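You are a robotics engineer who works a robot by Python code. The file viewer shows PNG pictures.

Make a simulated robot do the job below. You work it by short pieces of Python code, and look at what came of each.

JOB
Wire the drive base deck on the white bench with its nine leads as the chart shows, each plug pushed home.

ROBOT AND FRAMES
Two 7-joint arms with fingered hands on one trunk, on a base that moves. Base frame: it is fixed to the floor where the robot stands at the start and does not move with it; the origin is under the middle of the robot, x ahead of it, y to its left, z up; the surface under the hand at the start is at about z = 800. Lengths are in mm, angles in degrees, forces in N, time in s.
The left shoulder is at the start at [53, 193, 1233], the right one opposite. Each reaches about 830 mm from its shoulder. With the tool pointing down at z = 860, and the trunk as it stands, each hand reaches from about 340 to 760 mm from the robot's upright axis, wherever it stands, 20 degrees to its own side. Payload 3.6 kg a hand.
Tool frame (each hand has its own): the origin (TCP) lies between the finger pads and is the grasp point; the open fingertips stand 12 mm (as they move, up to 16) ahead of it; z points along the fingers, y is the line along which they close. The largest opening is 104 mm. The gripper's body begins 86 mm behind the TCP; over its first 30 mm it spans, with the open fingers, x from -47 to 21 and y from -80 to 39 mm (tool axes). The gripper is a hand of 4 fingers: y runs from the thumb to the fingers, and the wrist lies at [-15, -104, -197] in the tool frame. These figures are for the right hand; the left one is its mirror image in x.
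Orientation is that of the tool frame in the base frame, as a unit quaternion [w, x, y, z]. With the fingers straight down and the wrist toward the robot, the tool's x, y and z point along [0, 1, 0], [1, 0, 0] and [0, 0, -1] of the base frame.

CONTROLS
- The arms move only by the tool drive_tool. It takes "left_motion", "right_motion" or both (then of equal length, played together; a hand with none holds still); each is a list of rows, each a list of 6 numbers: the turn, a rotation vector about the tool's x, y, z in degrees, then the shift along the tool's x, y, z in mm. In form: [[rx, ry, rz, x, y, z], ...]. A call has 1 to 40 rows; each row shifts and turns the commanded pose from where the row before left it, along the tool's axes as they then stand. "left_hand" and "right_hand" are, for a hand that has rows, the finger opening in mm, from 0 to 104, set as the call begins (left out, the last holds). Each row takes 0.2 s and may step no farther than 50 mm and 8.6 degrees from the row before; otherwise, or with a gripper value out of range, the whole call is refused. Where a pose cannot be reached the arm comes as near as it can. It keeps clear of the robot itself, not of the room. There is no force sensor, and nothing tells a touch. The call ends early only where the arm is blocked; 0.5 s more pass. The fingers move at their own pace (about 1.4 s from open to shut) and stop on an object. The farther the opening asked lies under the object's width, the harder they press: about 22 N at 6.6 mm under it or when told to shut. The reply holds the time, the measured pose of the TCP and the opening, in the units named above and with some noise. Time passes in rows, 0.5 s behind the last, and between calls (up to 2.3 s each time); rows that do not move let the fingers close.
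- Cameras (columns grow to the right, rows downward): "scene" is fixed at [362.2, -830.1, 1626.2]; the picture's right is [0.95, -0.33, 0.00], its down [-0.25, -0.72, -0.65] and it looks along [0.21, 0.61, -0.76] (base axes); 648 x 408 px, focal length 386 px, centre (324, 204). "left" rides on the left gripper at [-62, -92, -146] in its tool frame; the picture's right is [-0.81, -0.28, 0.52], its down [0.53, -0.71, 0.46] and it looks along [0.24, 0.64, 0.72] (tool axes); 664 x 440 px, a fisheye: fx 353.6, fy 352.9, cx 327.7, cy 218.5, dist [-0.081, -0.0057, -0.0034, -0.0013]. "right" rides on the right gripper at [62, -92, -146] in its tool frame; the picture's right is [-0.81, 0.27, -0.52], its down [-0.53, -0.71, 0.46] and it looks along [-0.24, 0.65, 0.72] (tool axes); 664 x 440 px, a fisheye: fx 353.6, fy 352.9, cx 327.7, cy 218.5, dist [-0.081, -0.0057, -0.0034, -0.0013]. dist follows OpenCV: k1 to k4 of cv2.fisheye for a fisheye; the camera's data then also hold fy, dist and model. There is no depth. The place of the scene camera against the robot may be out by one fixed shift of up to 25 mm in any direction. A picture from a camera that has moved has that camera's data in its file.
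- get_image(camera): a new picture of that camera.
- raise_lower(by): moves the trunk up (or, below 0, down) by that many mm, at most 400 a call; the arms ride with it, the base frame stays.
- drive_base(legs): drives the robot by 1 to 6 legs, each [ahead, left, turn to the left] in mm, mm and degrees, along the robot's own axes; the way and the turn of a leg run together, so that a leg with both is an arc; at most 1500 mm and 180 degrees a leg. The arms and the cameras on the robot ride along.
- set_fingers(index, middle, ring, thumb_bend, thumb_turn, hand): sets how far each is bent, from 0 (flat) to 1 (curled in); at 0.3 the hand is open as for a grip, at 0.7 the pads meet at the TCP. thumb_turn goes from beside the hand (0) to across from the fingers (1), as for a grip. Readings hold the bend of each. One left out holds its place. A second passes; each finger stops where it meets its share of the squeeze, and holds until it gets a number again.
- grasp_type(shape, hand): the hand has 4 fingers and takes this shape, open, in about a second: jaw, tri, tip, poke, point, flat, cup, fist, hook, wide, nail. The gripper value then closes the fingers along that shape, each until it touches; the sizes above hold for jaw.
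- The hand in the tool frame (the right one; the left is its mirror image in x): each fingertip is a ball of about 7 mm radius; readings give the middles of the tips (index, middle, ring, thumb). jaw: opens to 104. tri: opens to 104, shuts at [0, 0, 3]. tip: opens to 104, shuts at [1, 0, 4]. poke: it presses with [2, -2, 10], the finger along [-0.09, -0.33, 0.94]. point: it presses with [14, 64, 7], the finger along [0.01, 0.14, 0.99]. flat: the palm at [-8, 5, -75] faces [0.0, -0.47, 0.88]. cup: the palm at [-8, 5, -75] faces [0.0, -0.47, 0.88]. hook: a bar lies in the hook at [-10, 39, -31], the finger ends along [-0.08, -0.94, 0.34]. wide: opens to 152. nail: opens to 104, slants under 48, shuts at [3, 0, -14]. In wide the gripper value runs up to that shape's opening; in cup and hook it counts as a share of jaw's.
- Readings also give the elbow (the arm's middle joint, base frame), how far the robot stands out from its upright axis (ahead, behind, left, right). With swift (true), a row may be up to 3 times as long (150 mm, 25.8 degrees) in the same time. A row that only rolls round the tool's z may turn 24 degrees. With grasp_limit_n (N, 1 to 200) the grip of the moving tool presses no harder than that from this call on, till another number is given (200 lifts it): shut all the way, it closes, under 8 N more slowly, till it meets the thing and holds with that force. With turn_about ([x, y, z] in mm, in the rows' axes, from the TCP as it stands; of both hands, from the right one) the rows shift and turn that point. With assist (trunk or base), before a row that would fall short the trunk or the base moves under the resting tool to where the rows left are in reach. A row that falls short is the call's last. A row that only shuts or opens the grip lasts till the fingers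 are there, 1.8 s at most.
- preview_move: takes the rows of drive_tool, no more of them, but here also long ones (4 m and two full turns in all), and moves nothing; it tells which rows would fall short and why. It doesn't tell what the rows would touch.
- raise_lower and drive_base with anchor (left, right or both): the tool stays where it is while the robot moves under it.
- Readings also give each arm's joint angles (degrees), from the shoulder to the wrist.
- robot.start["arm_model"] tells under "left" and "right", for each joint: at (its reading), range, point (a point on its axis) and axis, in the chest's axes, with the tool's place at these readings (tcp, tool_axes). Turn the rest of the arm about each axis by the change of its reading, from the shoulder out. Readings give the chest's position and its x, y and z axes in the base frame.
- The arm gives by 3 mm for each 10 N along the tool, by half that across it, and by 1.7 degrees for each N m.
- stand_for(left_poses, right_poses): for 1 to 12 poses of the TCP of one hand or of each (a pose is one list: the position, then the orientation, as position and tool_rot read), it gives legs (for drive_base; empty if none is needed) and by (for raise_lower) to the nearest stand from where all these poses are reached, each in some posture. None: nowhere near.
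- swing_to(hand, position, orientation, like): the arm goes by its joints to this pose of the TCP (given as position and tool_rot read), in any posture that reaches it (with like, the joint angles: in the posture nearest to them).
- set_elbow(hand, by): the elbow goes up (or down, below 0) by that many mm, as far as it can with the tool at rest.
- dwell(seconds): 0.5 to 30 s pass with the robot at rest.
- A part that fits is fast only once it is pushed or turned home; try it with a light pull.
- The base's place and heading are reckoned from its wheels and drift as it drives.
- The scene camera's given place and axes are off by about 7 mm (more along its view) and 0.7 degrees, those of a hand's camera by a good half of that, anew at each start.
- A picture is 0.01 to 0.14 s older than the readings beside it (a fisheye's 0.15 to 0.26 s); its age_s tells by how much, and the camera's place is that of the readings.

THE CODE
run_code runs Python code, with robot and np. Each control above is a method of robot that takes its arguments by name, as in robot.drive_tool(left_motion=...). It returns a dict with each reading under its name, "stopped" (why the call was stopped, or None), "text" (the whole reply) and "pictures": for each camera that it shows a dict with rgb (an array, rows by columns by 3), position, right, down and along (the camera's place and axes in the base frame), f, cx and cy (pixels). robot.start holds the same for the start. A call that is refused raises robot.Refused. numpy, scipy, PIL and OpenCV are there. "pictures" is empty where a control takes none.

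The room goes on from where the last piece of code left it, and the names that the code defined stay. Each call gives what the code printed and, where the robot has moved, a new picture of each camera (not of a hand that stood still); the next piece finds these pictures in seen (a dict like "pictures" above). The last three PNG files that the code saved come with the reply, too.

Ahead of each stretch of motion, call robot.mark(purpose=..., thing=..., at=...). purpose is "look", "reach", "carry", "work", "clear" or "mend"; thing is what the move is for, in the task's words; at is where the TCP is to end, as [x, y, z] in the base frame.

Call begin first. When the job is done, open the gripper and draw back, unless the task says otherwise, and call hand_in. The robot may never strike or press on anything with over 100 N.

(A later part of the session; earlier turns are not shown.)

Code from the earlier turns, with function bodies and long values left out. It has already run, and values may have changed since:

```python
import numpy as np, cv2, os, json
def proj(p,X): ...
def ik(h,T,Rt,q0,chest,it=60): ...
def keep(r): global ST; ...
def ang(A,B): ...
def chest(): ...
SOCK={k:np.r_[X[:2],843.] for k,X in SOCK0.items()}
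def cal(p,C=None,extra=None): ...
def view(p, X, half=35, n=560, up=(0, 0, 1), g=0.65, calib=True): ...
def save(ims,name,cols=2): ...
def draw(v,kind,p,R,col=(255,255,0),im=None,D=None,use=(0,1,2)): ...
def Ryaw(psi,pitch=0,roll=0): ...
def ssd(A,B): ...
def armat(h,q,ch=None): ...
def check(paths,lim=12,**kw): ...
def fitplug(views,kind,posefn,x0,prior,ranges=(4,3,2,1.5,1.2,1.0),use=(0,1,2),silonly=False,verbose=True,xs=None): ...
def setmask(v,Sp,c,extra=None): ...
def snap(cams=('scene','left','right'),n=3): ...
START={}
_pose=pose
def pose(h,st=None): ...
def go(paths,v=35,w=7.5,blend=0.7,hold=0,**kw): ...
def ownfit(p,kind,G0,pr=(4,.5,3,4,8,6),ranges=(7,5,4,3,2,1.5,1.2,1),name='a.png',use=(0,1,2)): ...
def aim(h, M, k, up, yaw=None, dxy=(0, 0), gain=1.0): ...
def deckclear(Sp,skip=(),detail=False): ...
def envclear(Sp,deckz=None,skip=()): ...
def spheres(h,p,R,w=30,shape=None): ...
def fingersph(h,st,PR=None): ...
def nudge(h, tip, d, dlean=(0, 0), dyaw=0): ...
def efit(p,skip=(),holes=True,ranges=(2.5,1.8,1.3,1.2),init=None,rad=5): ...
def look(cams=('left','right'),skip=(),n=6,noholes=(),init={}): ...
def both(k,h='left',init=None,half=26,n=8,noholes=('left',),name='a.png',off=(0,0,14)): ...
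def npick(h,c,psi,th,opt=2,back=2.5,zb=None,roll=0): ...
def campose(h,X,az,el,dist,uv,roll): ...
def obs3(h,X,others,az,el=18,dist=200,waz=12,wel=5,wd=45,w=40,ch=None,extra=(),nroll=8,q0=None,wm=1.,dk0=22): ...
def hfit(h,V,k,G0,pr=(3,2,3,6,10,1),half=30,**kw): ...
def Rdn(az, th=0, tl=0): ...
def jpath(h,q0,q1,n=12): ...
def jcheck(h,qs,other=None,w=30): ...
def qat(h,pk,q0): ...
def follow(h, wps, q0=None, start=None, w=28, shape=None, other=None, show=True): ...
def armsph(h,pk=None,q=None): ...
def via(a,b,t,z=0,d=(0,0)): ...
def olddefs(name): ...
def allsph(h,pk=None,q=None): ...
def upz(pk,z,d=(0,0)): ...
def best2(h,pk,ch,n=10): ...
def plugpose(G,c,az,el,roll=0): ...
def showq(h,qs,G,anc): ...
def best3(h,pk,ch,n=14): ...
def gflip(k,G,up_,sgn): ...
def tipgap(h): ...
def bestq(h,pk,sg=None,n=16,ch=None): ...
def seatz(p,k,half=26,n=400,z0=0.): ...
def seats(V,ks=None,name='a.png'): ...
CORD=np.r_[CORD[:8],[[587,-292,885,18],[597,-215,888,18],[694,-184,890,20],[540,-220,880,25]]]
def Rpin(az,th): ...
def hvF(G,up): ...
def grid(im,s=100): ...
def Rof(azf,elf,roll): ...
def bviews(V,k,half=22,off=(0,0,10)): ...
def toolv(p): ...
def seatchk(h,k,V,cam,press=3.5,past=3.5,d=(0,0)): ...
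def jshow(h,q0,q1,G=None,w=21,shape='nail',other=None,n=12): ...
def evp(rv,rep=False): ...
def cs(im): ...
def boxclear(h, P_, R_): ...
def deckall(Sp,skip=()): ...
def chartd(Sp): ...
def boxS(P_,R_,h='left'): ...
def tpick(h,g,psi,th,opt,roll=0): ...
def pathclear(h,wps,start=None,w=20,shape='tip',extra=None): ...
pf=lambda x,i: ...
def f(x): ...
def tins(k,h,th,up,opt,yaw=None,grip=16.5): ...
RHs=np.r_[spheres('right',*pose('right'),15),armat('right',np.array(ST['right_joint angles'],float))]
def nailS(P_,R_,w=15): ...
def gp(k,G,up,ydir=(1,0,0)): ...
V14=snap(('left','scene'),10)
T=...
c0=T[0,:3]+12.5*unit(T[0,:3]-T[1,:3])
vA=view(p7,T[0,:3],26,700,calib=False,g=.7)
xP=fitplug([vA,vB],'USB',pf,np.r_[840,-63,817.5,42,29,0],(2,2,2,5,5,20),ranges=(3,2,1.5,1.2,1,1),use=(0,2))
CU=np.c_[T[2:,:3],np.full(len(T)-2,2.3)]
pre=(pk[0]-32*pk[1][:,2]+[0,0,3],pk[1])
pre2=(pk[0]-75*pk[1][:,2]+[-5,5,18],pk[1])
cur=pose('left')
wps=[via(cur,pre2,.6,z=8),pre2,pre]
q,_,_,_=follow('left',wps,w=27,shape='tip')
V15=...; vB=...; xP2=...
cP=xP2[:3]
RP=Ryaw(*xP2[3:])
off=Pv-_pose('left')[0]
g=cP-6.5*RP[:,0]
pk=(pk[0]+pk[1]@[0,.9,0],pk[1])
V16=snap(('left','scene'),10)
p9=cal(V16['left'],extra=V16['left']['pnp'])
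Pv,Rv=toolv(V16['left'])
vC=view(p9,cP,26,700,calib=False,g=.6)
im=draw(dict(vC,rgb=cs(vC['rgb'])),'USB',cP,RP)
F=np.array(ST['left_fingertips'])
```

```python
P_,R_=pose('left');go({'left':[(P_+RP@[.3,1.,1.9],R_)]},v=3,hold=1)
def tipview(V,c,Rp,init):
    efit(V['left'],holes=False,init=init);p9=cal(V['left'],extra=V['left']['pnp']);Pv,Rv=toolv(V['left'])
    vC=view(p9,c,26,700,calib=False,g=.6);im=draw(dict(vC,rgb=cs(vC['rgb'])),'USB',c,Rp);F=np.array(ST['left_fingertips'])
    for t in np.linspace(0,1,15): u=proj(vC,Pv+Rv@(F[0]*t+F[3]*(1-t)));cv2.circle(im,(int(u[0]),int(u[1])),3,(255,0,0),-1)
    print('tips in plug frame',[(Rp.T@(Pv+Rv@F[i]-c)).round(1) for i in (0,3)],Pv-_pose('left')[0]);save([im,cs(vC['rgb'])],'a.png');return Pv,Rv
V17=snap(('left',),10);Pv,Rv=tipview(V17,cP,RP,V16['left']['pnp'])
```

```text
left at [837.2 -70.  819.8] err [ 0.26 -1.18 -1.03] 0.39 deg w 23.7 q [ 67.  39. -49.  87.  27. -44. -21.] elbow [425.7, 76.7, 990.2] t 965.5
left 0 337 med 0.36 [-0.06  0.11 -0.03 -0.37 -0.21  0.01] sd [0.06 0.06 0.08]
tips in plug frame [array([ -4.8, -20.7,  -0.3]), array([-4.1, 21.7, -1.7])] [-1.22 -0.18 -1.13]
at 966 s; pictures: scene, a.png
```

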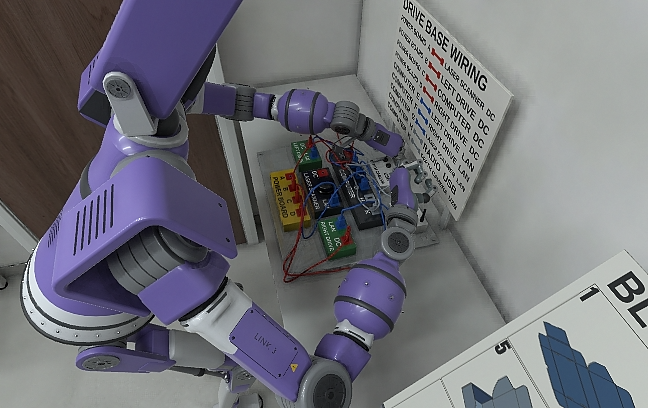

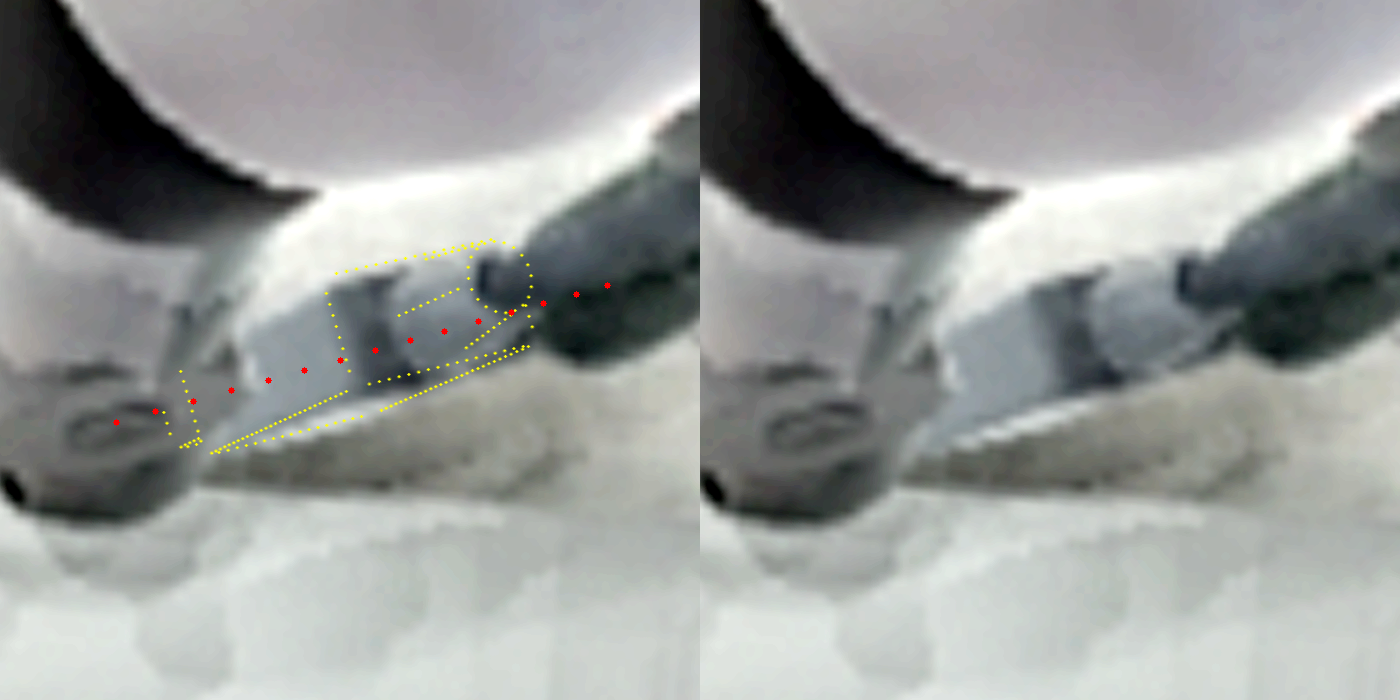

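```python
P_,R_=pose('left');go({'left':[(P_+RP@[-1.,0,1.3],R_)]},v=3)
keep(robot.drive_tool(left_motion=[[0]*6]*2,left_hand=0,grasp_limit_n=13));print(ST['left_gripper_width'],ST['left_fingertips'],tipgap('left'))
Gt=(Rv.T@(cP-Pv-RP@[-1,0,1.3]),Rv.T@RP);print(Gt[0])
robot.mark(purpose='carry',thing='grey lead plug for COMPUTER H',at=(SOCK['H']+[0,0,40]).round().tolist())
P_,R_=pose('left');b1=(P_-14*R_[:,2]+[-2,2,3],R_);b2=(P_-30*R_[:,2]+[-18,14,22],R_)
go({'left':[b1,b2]},v=12)
V18=snap(('left','scene'),10);print(ST['left_gripper_width'],ST['left_fingertips'],tipgap('left'));Gt=ownfit(V18['left'],'USB',Gt)
```

```text
left at [836.2 -70.7 821.3] err [-0.68 -1.78 -1.17] 0.42 deg w 23.7 q [ 67.  39. -49.  87.  27. -44. -21.] elbow [424.9, 77.8, 990.5] t 966.3
11.4 [[-0.2, 11.5, 3.6], [7.1, -3.1, -53.4], [25.5, -6.4, -61.6], [-1.0, -12.9, 2.1]] 24.5
[ 1.31 -0.26  9.63]
left at [803.3 -69.6 864.8] err [-0.17 -2.43 -2.31] 0.39 deg w 11.4 q [ 66.  46. -46. 101.  28. -52. -17.] elbow [412.4, 106.6, 1003.6] t 969.5
11.4 [[-0.2, 11.5, 3.6], [8.1, -2.0, -58.6], [24.7, -4.5, -66.0], [-1.0, -12.9, 2.1]] 24.5
x [-4.93 -0.05  0.86  3.75 -5.36 19.84] 
sd [0.98 0.48 0.18 1.28 0.59 1.36] inl [41] med res 0.20
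G [ 0.81 -0.18  4.65] axis [ 0.36 -0.06  0.93] y [ 0.33 -0.93 -0.19]
at 970 s; pictures: scene, left, a.png
```

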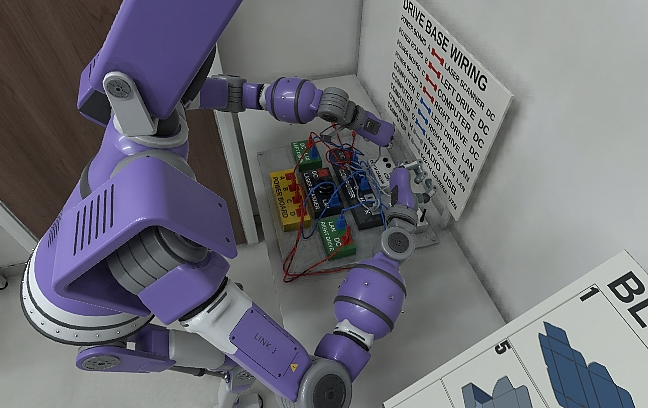

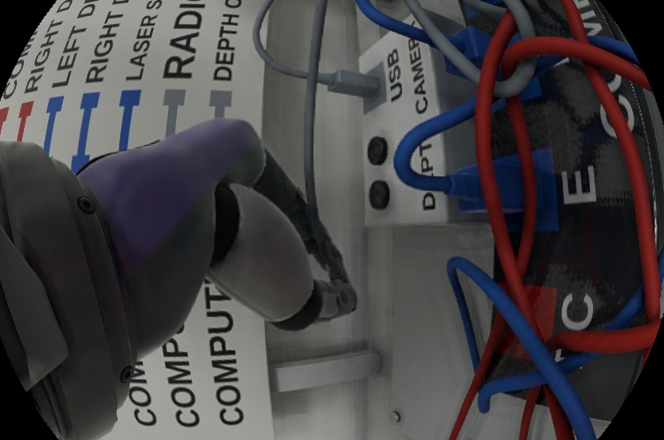

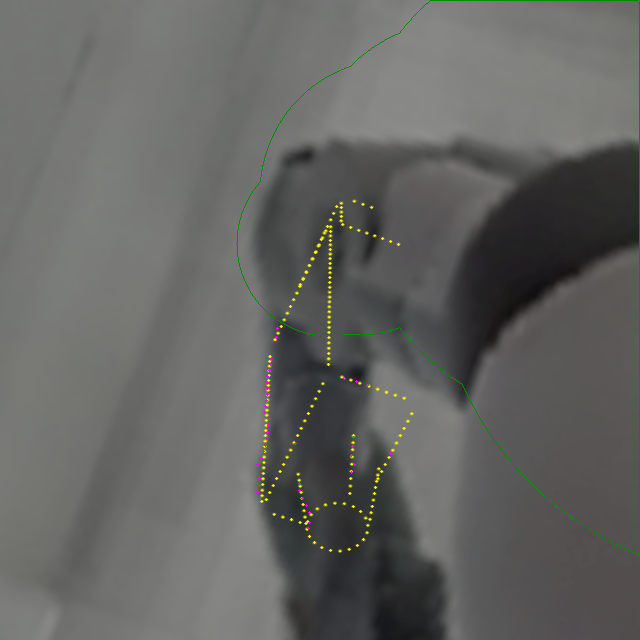

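```python
Gt0=(np.array([1.0,-.6,9.3]),Rv.T@RP)
V18=look(n=10,noholes=('left','right'),skip=('H',),init={'left':V17['left']['pnp']})
M=hfit('left',V18,'H',Gt0,pr=(3,1,2,6,10,8));Gt=M['G'];print(Gt[1].round(2))
insH=gp('H',Gt,14);print(insH[0],insH[1].round(2));cur=pose('left')
car=[via(cur,insH,.3,z=55,d=(-8,0)),via(cur,insH,.8,z=70),upz(insH,40),insH]
q3,_,_,_=follow('left',car,w=15,shape='tip',other=RHs);print(pathclear('left',car,w=15))
LH=np.r_[spheres('left',*insH,15,'tip'),armat('left',q3)];LH2=np.r_[spheres('left',*upz(insH,-22),15,'tip'),armat('left',q3)];print(deckall(LH2))
oA=obs3('right',SOCK['H'],[LH,LH2,CORD],62,20,190)
```

```text
left 0 436 med 0.34 [-0.02  0.11  0.02  1.35  0.58 -1.27] sd [0.1  0.15 0.12]
right 0 297 med 0.39 [0.17 0.11 0.08 0.51 4.65 1.66] sd [0.25 0.21 0.36]
x [ 0.66  0.98 -1.14 -0.64 -1.54 -0.47] 
sd [0.28 0.19 0.09 0.5  0.28 0.7 ] inl [48, 92] med res 0.33
tip-socket [131.08 175.15   5.57] lean x,y deg [38.33 29.61] yaw -49.3 | G [ 0.1  -1.61 10.24] axis [0.29 0.01 0.96] vis-kin [ 0.44  0.49 -1.07]
[[ 0.29  0.02  0.96]
 [ 0.01 -1.    0.02]
 [ 0.96  0.01 -0.29]]
[ 692.83 -225.1   884.02] [[ 0.03  1.   -0.02]
 [ 0.96 -0.04 -0.29]
 [-0.29 -0.01 -0.96]]
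n 14 err 0.0 margin 23 {'chart': 26, 'bench': 41, 'deck': 13} body 196 other 60 q [ 55  26 -31 117  29 -85  47] elbow [405.  23. 932.]
[[ 29  29  30  33  37  42  47  52  57  61  64  68  70  73  75  77  80  83  86  89  93  97 101 105 107 107 107 107 107]
 [ 42  42  42  44  47  50  53  56  59  62  64  66  68  71  74  77  80  84  87  92  96 102 107 112 114 115 115 115 115]
 [ 22  22  23  26  34  40  44  47  49  49  47  47  45  44  44  45  47  46  46  46  44  41  40  39  36  27  17  14  13]]
{'mod': (10, 1), 'G': (4, 7)}
J 2.7 az/el/d 76 18 193 uv [127. 352.] tcp [ 750. -258.  935.] cam [ 646. -405.  900.] q [ 77.  31. -69.  70.   3.  47.  50.] elbow [ 467. -623.  997.] env 33 deck 21 other 33 body 234 turn 75
J 8.8 az/el/d 85 27 252 uv [221. 260.] tcp [ 739. -295.  887.] cam [ 672. -453.  952.] q [ 110.   29. -117.   65.   12.   50.   67.] elbow [ 527. -619. 1124.] env 33 deck 21 other 34 body 231 turn 84
J 2.6 az/el/d 51 19 221 uv [136. 277.] tcp [ 730. -329.  882.] cam [ 559. -391.  910.] q [ 43.  36. -40. 104.   8.  -3.  41.] elbow [ 339. -656.  927.] env 35 deck 25 other 37 body 213 turn 84
at 970 s; pictures: a.png
```

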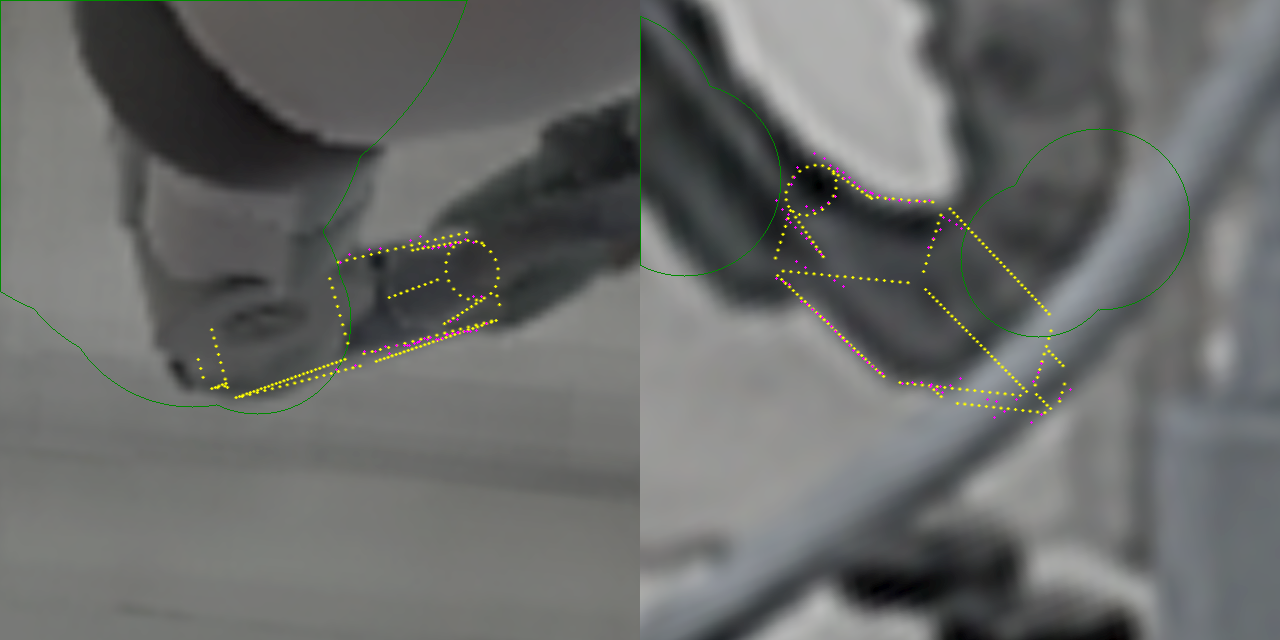

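```python
oA=obs3('right',SOCK['H'],[LH,LH2,CORD],63,21,195,waz=4,q0=[54,29,-54,80,2,22,40],wm=.5)
obsH=oA[2];curR=pose('right');wR=[via(curR,obsH,.55,z=22,d=(-12,-12)),obsH]
RADC=np.array([[782,-295,885,4],[778,-305,892,4],[770,-300,880,4],[750,-270,858,4],[730,-230,860,4],[790,-180,900,4],[770,-205,905,4],[715,-345,850,4],[700,-310,870,4]],float)
print(pathclear('right',wR,w=15,shape='nail',extra=RADC));follow('right',wR,w=15,shape='nail')
```

```text
J 7.0 az/el/d 70 16 191 uv [135. 365.] tcp [ 761. -275.  915.] cam [ 628. -400.  893.] q [ 67.  30. -60.  73.   7.  39.  55.] elbow [ 437. -623.  966.] env 27 deck 20 other 28 body 231 turn 17
J 26.8 az/el/d 73 34 202 uv [169. 201.] tcp [ 768. -277.  877.] cam [ 644. -388.  953.] q [ 112.   33. -114.   86.    3.    9.   68.] elbow [ 522. -635. 1138.] env 20 deck 13 other 26 body 236 turn 37
J 3.3 az/el/d 61 19 268 uv [ 83. 275.] tcp [ 739. -394.  883.] cam [ 570. -450.  928.] q [ 43.  45. -38. 103.  16.  -0.  51.] elbow [ 331. -694.  955.] env 34 deck 57 other 99 body 239 turn 25
[[ 54  54  55  58  61  64  67  71  74  77  81  84  88  90  90  90  90  89  87  85  84  82  81  79  78  77  76  75  74  74  74]
 [113 113 114 115 117 119 121 123 125 128 130 133 132 130 128 126 124 121 118 114 111 108 105 101  99  96  93  91  90  89  89]
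 [ 81  81  80  78  75  73  71  69  68  68  67  68  68  70  71  73  75  75  74  74  72  71  69  65  62  60  58  56  55  55  55]
 [ 83  83  82  82  81  81  80  81  81  82  83  84  86  88  87  85  83  79  75  71  67  63  60  58  55  53  52  51  51  51  51]]
n 15 err 0.2 margin 33 {'chart': 51, 'poster': -5, 'bench': 50, 'deck': 55} body 237 other 999 q [ 43  45 -38 103  17   0  50] elbow [ 331. -694.  955.]
at 970 s; pictures: none, as the robot has not moved
```

```python
cands=[]
for d_ in (195,215):
  for uv in ((100,290),(130,330)):
    for roll in range(-180,180,15):
        p,R=campose('right',SOCK['H'],62,20,d_,uv,roll)
        if ang(R,obsH[1])>25: continue
        q,e,pts=ik('right',p,R,np.array([54,29,-54,80,2,22,40.]),chest(),40);al=np.r_[spheres('right',p,R,15,'nail'),armat('right',q)]
        o=(round(min(ssd(al,LH),ssd(al,LH2))),round(ssd(al,RADC)),deckclear(al),min(envclear(al)[k] for k in('chart','poster','back')))
        if o[0]>18 and o[1]>3 and o[2]>14: cands.append((p,R));print(len(cands)-1,d_,uv,roll,p.round(),q.round(),pts[3].round(),'left,cord,deck,env',o,'turn',round(ang(R,curR[1])))
```

```text
0 195 (130, 330) 165 [ 759. -291.  900.] [ 60.  35. -55.  88.   8.  17.  51.] [ 406. -646.  956.] left,cord,deck,env (64, 15, 25, 6) turn 85
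1 215 (100, 290) 150 [ 761. -329.  893.] [ 54.  38. -49.  95.   9.   7.  48.] [ 381. -663.  953.] left,cord,deck,env (98, 18, 24, 2) turn 85
2 215 (130, 330) -180 [ 755. -320.  883.] [ 54.  37. -50.  91.  14.  12.  56.] [ 383. -657.  949.] left,cord,deck,env (91, 9, 16, 6) turn 98
3 215 (130, 330) 165 [ 751. -308.  907.] [ 59.  38. -54.  91.   8.  17.  51.] [ 396. -662.  961.] left,cord,deck,env (77, 23, 35, -4) turn 85
at 970 s; pictures: none, as the robot has not moved
```

```python
r=keep(robot.raise_lower(by=50,anchor='both'));START.clear();print(r['stopped'],chest()[0],ST['left_position'],ST['right_position'],ST['left_joint angles'],ST['right_joint angles'],ST['left_fingertips'])
cur=pose('left');curR=pose('right')
car=[via(cur,insH,.3,z=55,d=(-8,0)),via(cur,insH,.8,z=70),upz(insH,40),insH]
q3,_,_,_=follow('left',car+[upz(insH,-22)],w=15,shape='tip')
for c in cands:
    wR=[via(curR,c,.55,z=25,d=(-5,-10)),c];print(pathclear('right',wR,w=15,shape='nail',extra=RADC).min(1),end=' ');follow('right',wR,w=15,shape='nail')
```

```text
None [ 214.8 -294.2 1235.7] [802.4, -69.0, 864.1] [783.9, -320.2, 986.6] [59.3, 41.8, -49.7, 91.0, 24.4, -43.6, -17.1] [48.2, 29.4, -41.2, 90.8, -29.7, 16.1, -3.1] [[-0.2, 11.5, 3.6], [8.1, -2.0, -58.6], [24.7, -4.5, -66.0], [-1.0, -12.9, 2.1]]
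n 14 err 0.0 margin 32 {'chart': 27, 'bench': 48, 'deck': 1} body 182 other 999 q [ 45  25 -33 107  24 -72  43] elbow [367.  14. 969.]
[54 66 25 15] n 14 err 0.3 margin 52 {'chart': 51, 'poster': 16, 'bench': 48, 'deck': 25} body 205 other 999 q [ 55  29 -56  73   6  27  49] elbow [ 399. -616.  996.]
[54 70 24 18] n 14 err 0.2 margin 50 {'chart': 51, 'poster': 21, 'bench': 59, 'deck': 24} body 205 other 999 q [ 50  33 -51  81   8  17  46] elbow [ 375. -638.  993.]
[54 64 16  9] n 16 err 0.3 margin 52 {'chart': 51, 'poster': 22, 'bench': 39, 'deck': 16} body 205 other 999 q [ 51  31 -53  76  12  22  55] elbow [ 380. -630.  991.]
[54 75 35 23] n 14 err 0.3 margin 51 {'chart': 51, 'poster': 13, 'bench': 55, 'deck': 35} body 205 other 999 q [ 53  32 -55  77   6  26  50] elbow [ 389. -633. 1000.]
at 971 s; pictures: scene
```

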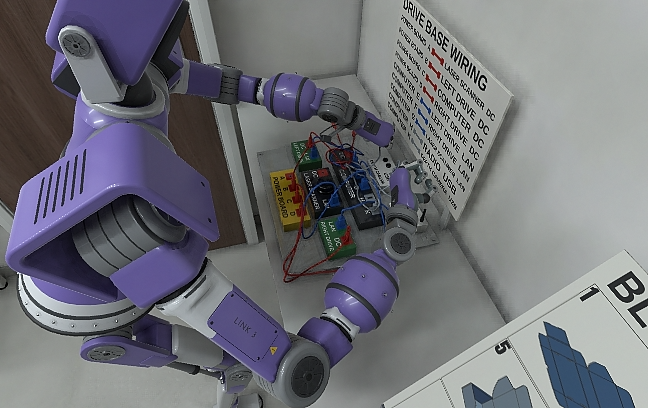

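```python
obsH=cands[1];wR=[via(curR,obsH,.55,z=25),obsH];hi=upz(insH,42)
wL=[via(cur,insH,.3,z=58,d=(-8,0)),via(cur,insH,.8,z=68),hi]
robot.mark(purpose='carry',thing='grey lead plug for COMPUTER H',at=insH[0].round().tolist())
if check({'left':wL,'right':wR},lim=10):
    go({'left':wL,'right':wR},v=26,w=6.5)
    V=both('H',half=55,off=(0,0,28),noholes=('left',));print(ST['left_gripper_width'],ST['left_fingertips'],tipgap('left'))
    M=hfit('left',V,'H',Gt,pr=(3,1.5,2,6,10,8),name='b.png')
```

```text
left max err 0.0 q end [ 50.  25. -31. 113.  28. -83.  45.] elbow [392.  16. 985.] wrist [ 594. -149. 1111.]
  clear {'left': 246, 'door': 143, 'back': 69, 'chart': 26, 'poster': 475, 'bench': 53, 'deck': 20} q6 max 83 worst elbow y 122
right max err 0.2 q end [ 50.  33. -51.  81.   8.  17.  46.] elbow [ 375. -638.  993.] wrist [ 616. -498.  915.]
  clear {'left': 689, 'door': 689, 'back': 91, 'chart': 50, 'poster': 22, 'bench': 59, 'deck': 24} q6 max 17 worst elbow y -680
rows 14 between arms 101
left at [ 694.7 -226.   927.6] err [ 1.87 -0.9   1.58] 0.39 deg w 11.0 q [ 50.  25. -31. 112.  28. -83.  44.] elbow [394.4, 14.9, 986.2] t 974.7
right at [ 761.  -328.2  892.6] err [-0.1   0.63 -0.05] 0.15 deg w 15.3 q [ 50.  32. -51.  80.   8.  17.  46.] elbow [374.3, -635.8, 994.0] t 974.7
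left 0 594 med 0.26 [-0.03  0.06  0.04 -0.03  0.37 -1.1 ] sd [0.35 0.31 0.18]
right 0 515 med 0.46 [-0.32  0.32  0.    1.25  3.27  3.06] sd [0.21 0.14 0.22]
left picture right [ 0.07 -1.    0.  ] elev 67 px/mm 7.1
right picture right [ 0.89 -0.45  0.  ] elev 14 px/mm 7.1
11.0 [[-0.2, 11.5, 3.6], [8.1, -2.0, -58.6], [24.7, -4.5, -66.0], [-1.0, -12.9, 2.1]] 24.5
x [-1.48 -0.79  1.82  0.29 -5.12  4.09] 
sd [0.06 0.08 0.1  0.28 0.41 0.74] inl [60, 94] med res 0.37
tip-socket [ 1.26  3.75 57.54] lean x,y deg [-0.23  5.49] yaw -3.9 | G [ 1.39 -0.8   8.28] axis [0.38 0.01 0.93] vis-kin [-1.4   0.81 -1.61]
at 975 s; pictures: scene, right, left, a.png, b.png
```

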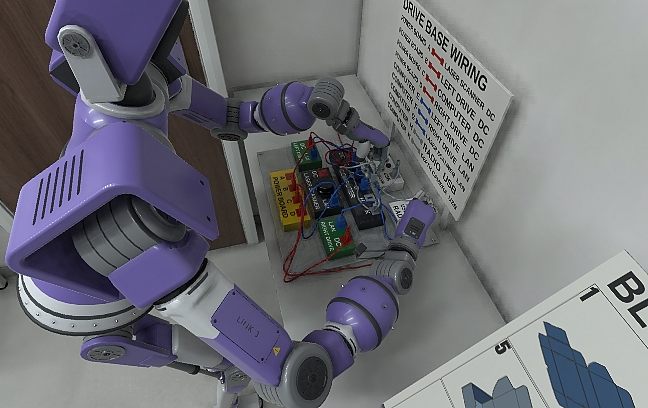

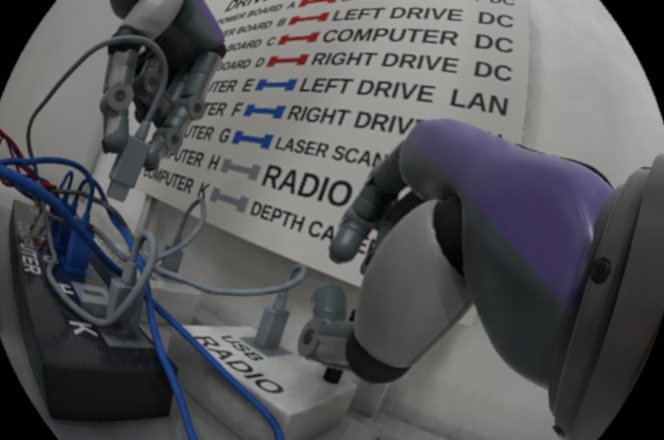

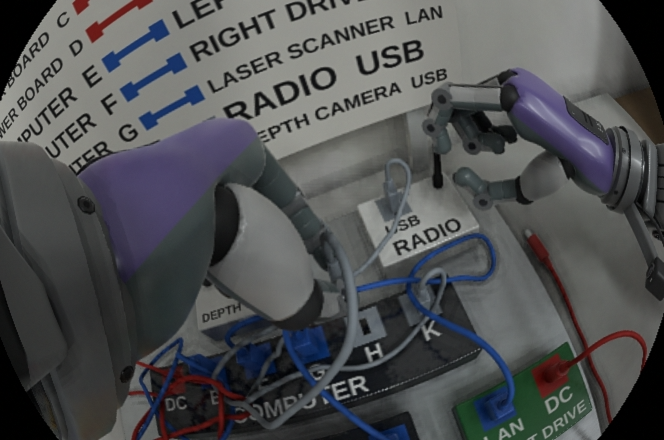

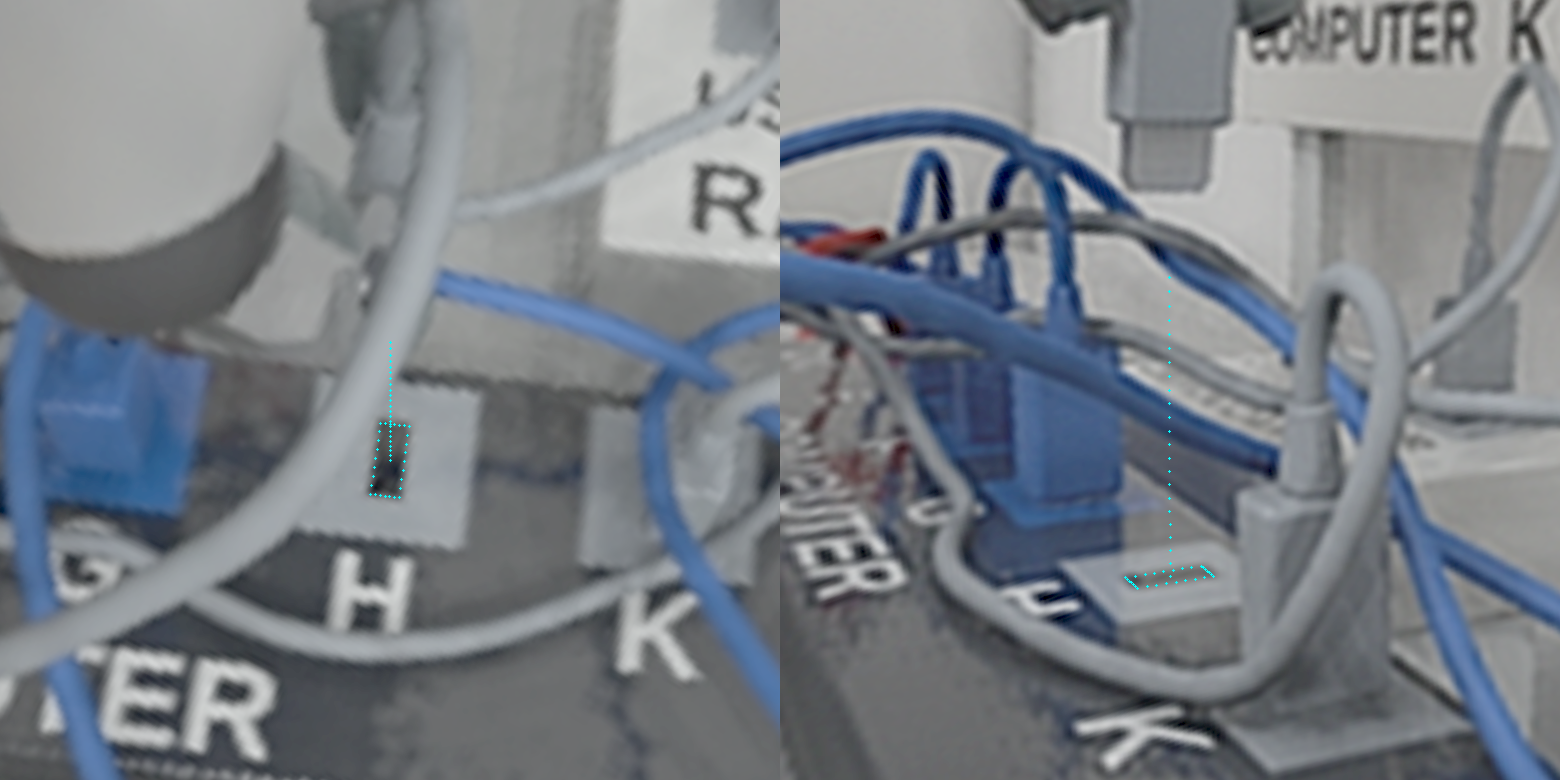

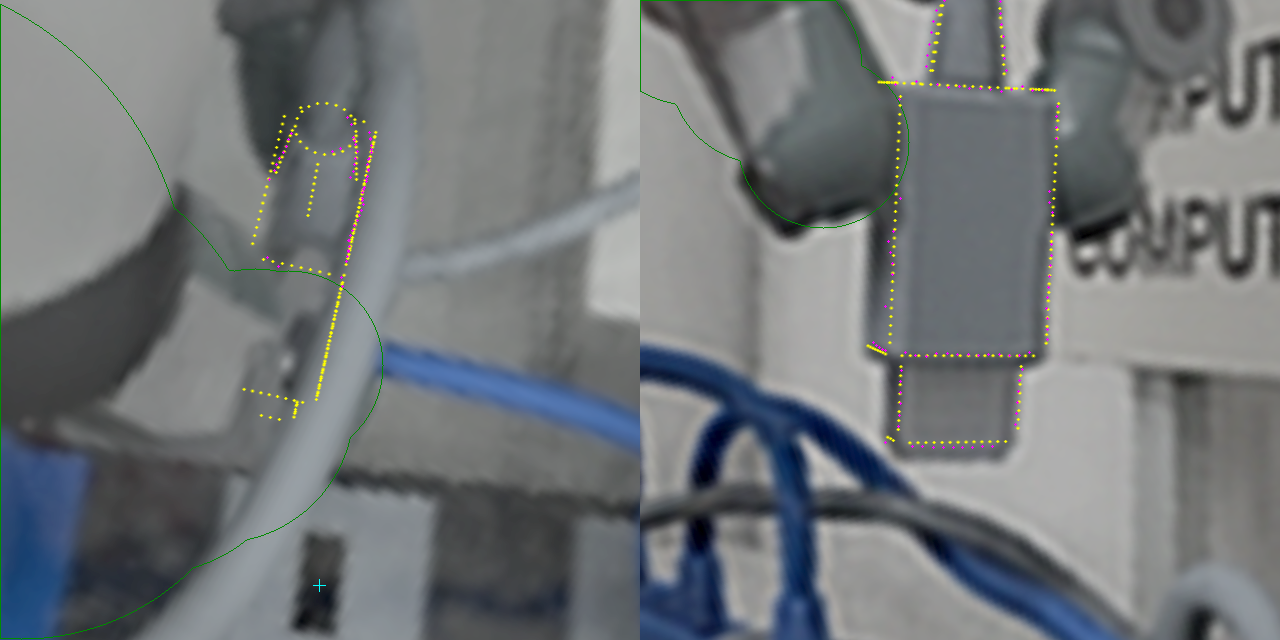

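```python
t=aim('left',M,'H',12.,gain=.8);print(deckall(spheres('left',*t,15,'tip')))
go({'left':[t]},v=12,w=3)
V=both('H',init=V,noholes=('left',),off=(0,0,16));print(ST['left_gripper_width'],ST['left_fingertips'],tipgap('left'))
M=hfit('left',V,'H',M['G'],pr=(3,1.5,2,6,10,8),name='b.png')
```

```text
{'G': (13, 7)}
left at [ 693.  -227.   880.9] err [ 1.14 -0.36  0.46] 0.36 deg w 11.0 q [ 43.  24. -30. 109.  24. -73.  46.] elbow [360.8, 13.8, 966.6] t 976.2
left 0 574 med 0.29 [-0.09  0.07  0.04  0.21  0.48  0.1 ] sd [0.28 0.34 0.19]
right 0 496 med 0.42 [-0.14  0.23  0.08  1.08  3.22  2.37] sd [0.21 0.13 0.23]
left picture right [ 0.02 -1.    0.  ] elev 63 px/mm 15.0
right picture right [ 0.89 -0.45  0.  ] elev 17 px/mm 15.0
11.0 [[-0.2, 11.5, 3.6], [8.1, -2.0, -58.6], [24.7, -4.5, -66.0], [-1.0, -12.9, 2.1]] 24.5
x [ 0.62  1.11 -1.92  1.52  5.35 -0.22] 
sd [0.05 0.08 0.11 0.27 0.37 0.93] inl [47, 107] med res 0.37
tip-socket [-1.07 -3.83 12.49] lean x,y deg [-1.79 -3.95] yaw -0.5 | G [-0.05 -2.07  9.55] axis [ 0.29 -0.03  0.96] vis-kin [-0.36  0.17  0.64]
at 982 s; pictures: scene, left, a.png, b.png
```

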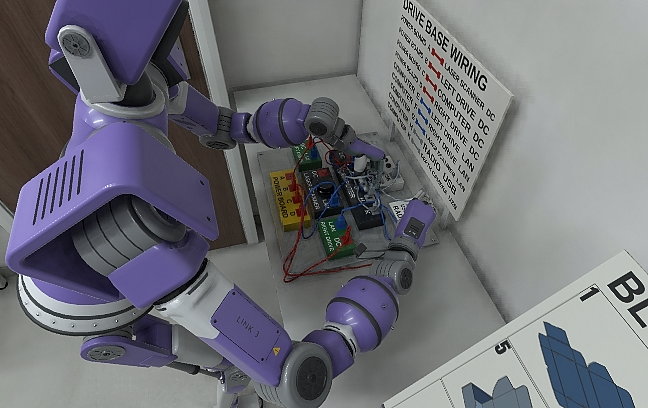

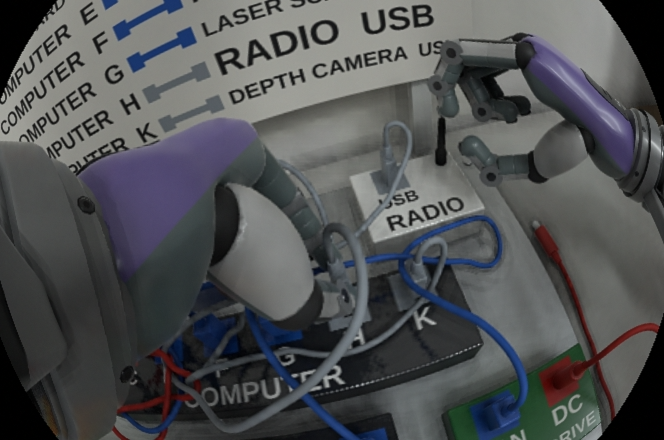

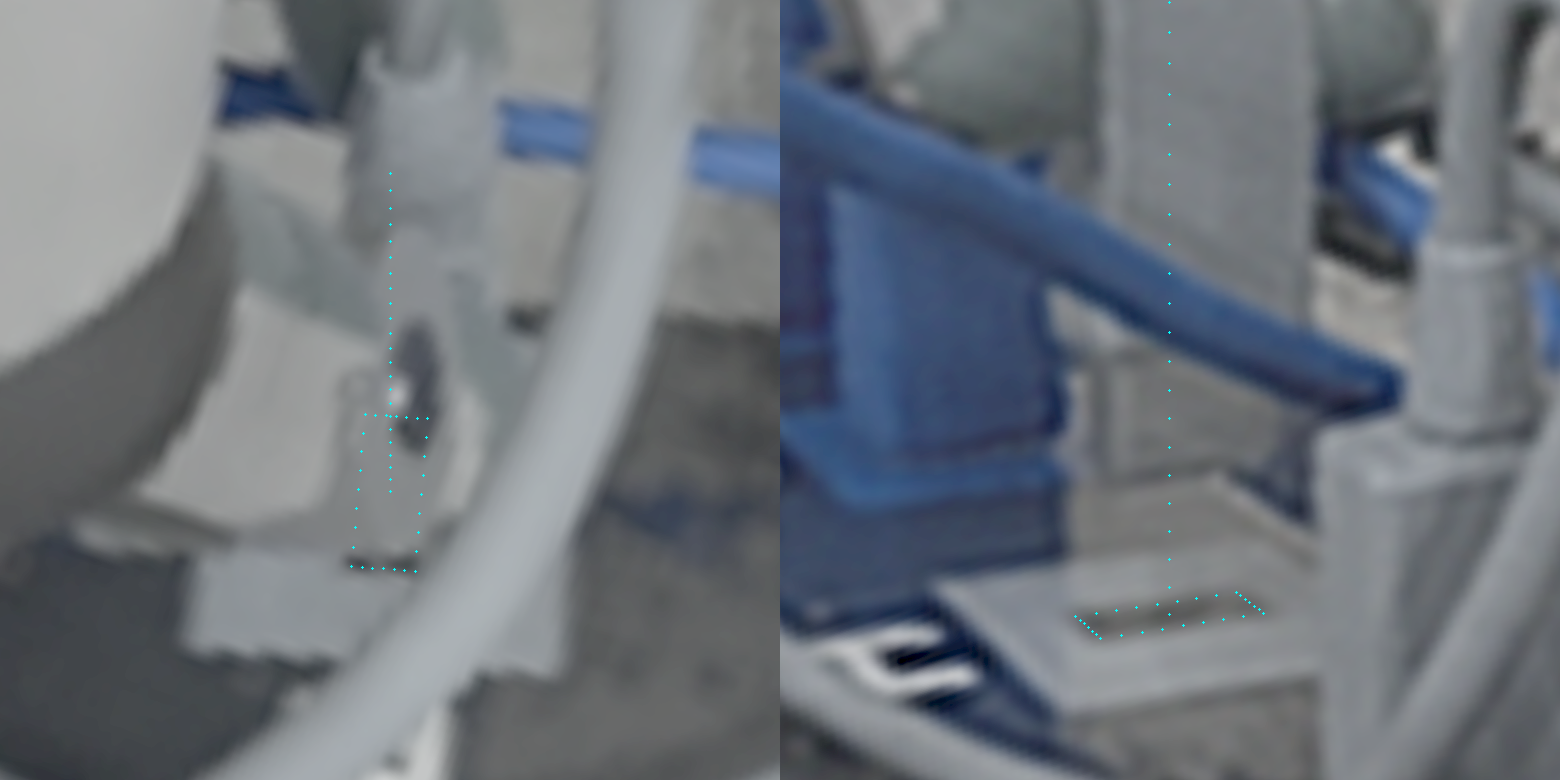

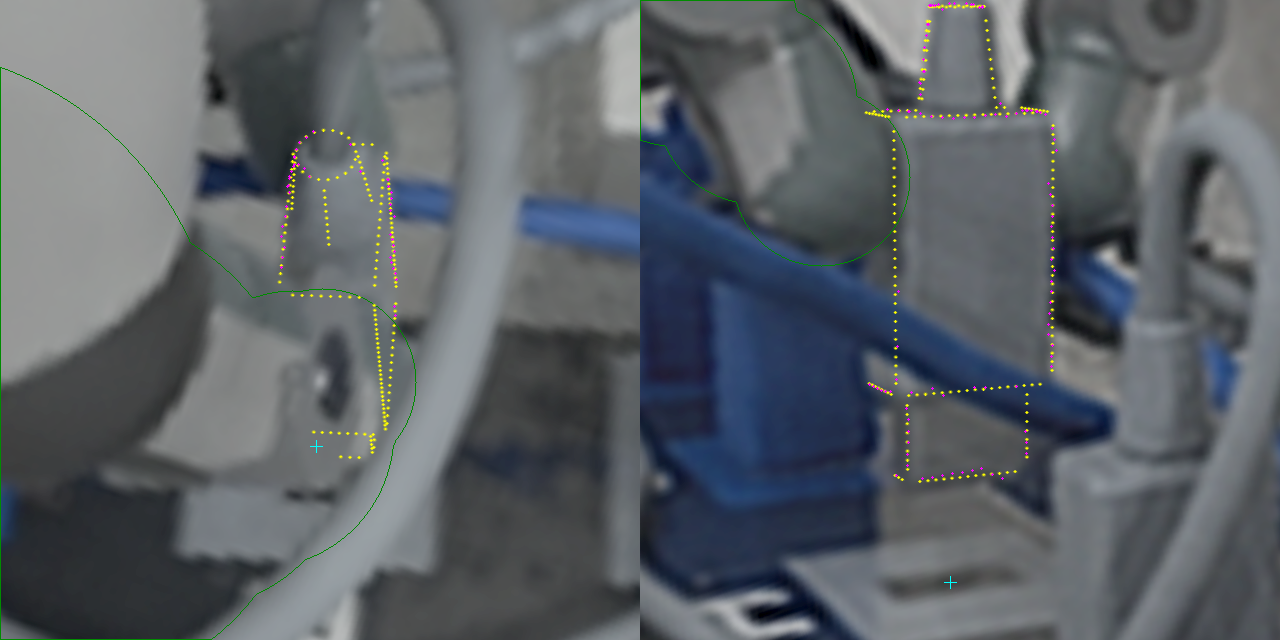

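```python
t=aim('left',M,'H',4.5,gain=.95)
go({'left':[t]},v=4,w=1.8)
V=both('H',init=V,noholes=('left',),off=(0,0,14));print(ST['left_gripper_width'],ST['left_fingertips'],tipgap('left'))
M=hfit('left',V,'H',M['G'],pr=(2,1.5,2,4,5,6),name='b.png',ranges=(3,2,1.5,1.2,1))
```

```text
left at [ 694.  -224.9  874.5] err [1.21 0.05 0.62] 0.29 deg w 11.0 q [ 43.  24. -32. 110.  20. -73.  46.] elbow [360.9, 11.6, 968.1] t 985.7
left 0 611 med 0.28 [-0.04  0.1   0.24 -0.25 -0.5   0.41] sd [0.26 0.3  0.19]
right 0 497 med 0.39 [-0.29  0.33  0.11  1.28  3.11  3.13] sd [0.22 0.15 0.21]
left picture right [ 0.1  -0.99  0.  ] elev 61 px/mm 15.0
right picture right [ 0.89 -0.45  0.  ] elev 17 px/mm 15.0
11.0 [[-0.2, 11.5, 3.6], [8.1, -2.0, -58.6], [24.7, -4.5, -66.0], [-1.0, -12.9, 2.1]] 24.5
x [ 0.12 -0.07 -0.13  1.34  1.96 -4.45] 
sd [0.06 0.07 0.1  0.27 0.38 0.73] inl [48, 108] med res 0.38
tip-socket [-0.72 -0.86  4.38] lean x,y deg [-1.6  -2.34] yaw 4.6 | G [-0.14 -2.01  9.71] axis [ 0.26 -0.05  0.96] vis-kin [-1.44  0.06 -0.66]
at 986 s; pictures: scene, left, a.png, b.png
```

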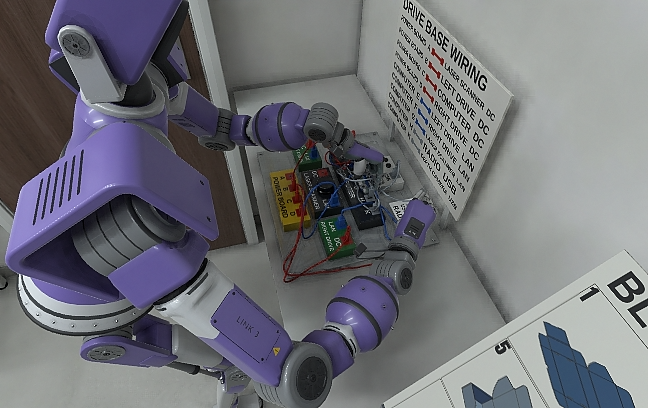

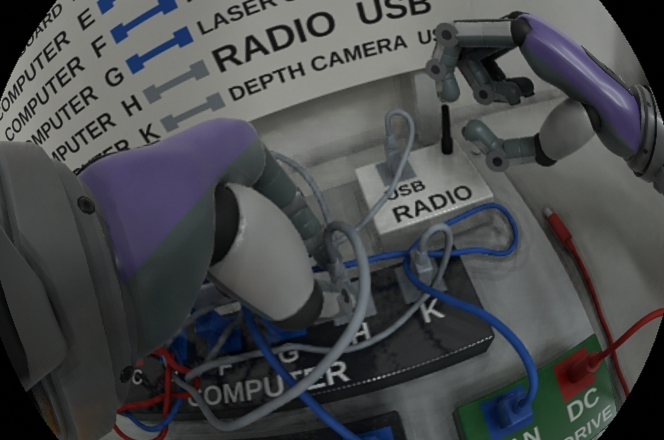

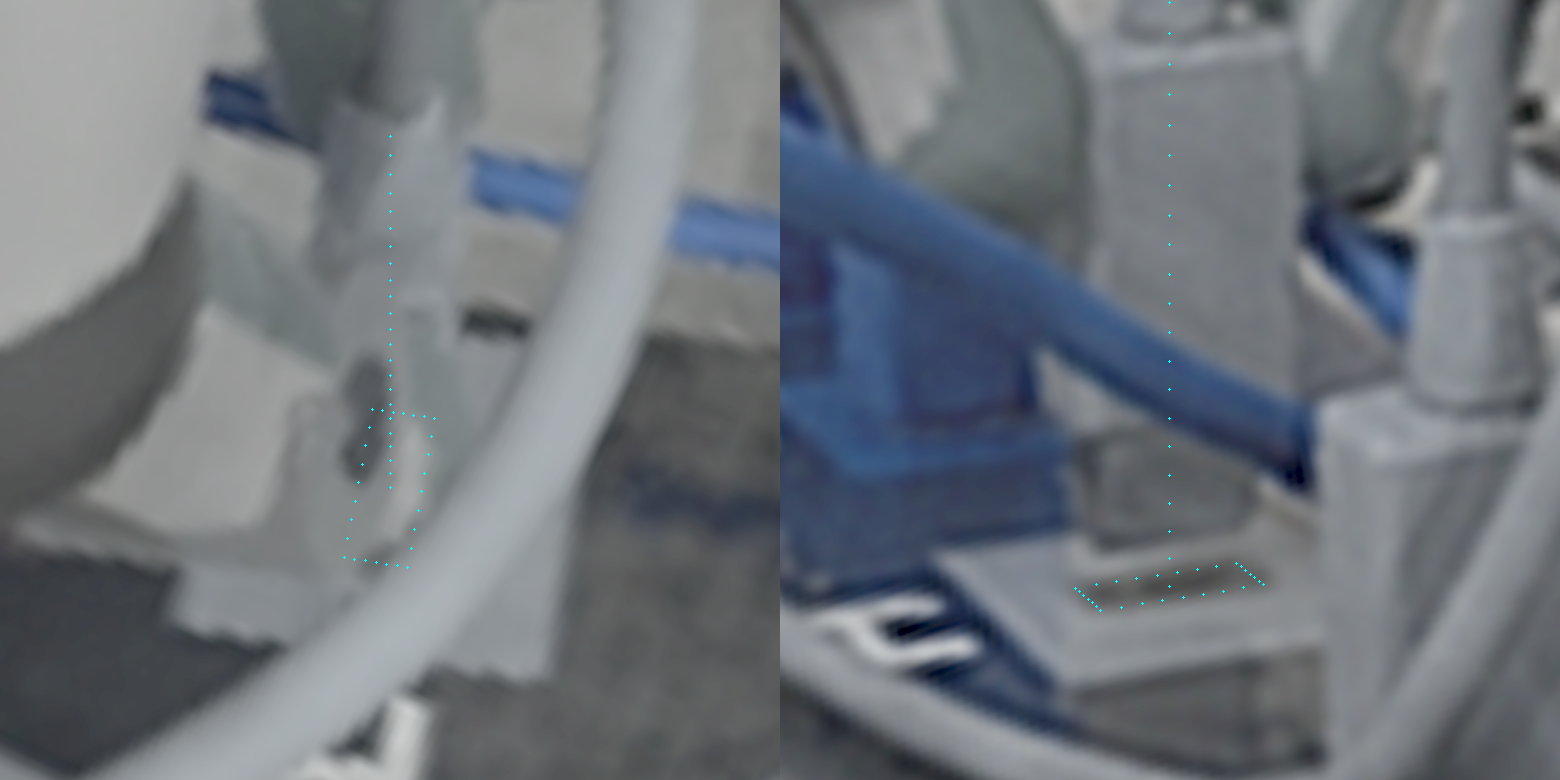

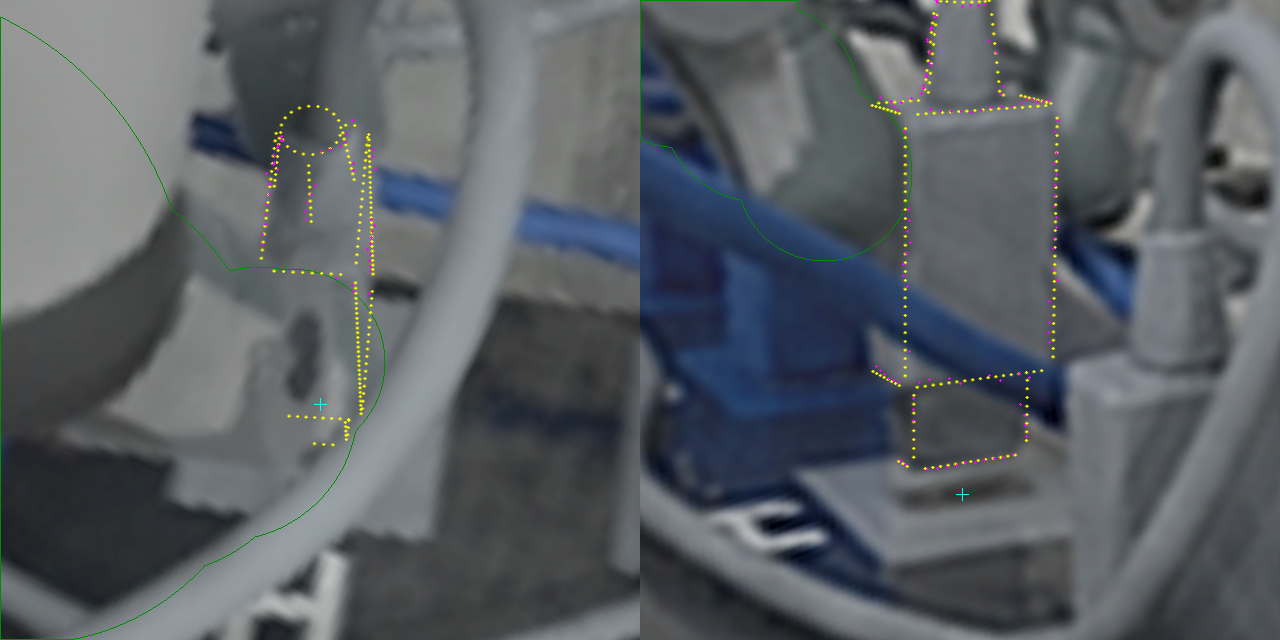

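```python
robot.mark(purpose='work',thing='grey plug into COMPUTER H',at=(pose('left')[0]-[0,0,13]).round().tolist())
print('tool y az',np.degrees(np.arctan2(*toolv(V['left'])[1][1::-1,1])))
t=nudge('left',M['tip'],(.4,.5,-2),dlean=(.7,1.),dyaw=-1.8)
go({'left':[t,upz(t,-4.6)]},v=1.8,w=1.5,blend=.2)
V=both('H',init=V,noholes=('left',),off=(0,0,12));print(ST['left_gripper_width'],ST['left_fingertips'],tipgap('left'))
M=hfit('left',V,'H',M['G'],pr=(2,1.5,2,4,5,6),name='b.png',ranges=(3,2,1.5,1.2,1))
```

```text
tool y az 1.6162267763952807
left at [ 693.3 -225.8  869.6] err [ 0.37 -0.74  2.23] 0.23 deg w 11.0 q [ 43.  24. -32. 109.  20. -72.  44.] elbow [362.3, 10.4, 966.0] t 986.9
left 0 641 med 0.29 [ 0.05 -0.08  0.09  0.3   0.22  0.54] sd [0.23 0.27 0.18]
right 0 498 med 0.39 [-0.32  0.25  0.08  1.07  3.2   3.02] sd [0.22 0.14 0.21]
left picture right [ 0.11 -0.99  0.  ] elev 60 px/mm 15.0
right picture right [ 0.89 -0.45  0.  ] elev 18 px/mm 15.0
11.0 [[-0.2, 11.5, 3.6], [8.1, -2.0, -58.6], [24.7, -4.5, -66.0], [-1.6, -12.7, 3.1]] 24.2
x [-0.31 -0.42 -0.48 -2.07  1.55  1.82] 
sd [0.06 0.08 0.1  0.28 0.34 0.83] inl [44, 100] med res 0.31
tip-socket [ 0.97 -1.93  0.36] lean x,y deg [ 1.01 -2.54] yaw 0.8 | G [-0.69 -1.58  9.55] axis [ 0.24 -0.02  0.97] vis-kin [-0.42  0.17 -0.01]
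at 987 s; pictures: scene, left, a.png, b.png
```

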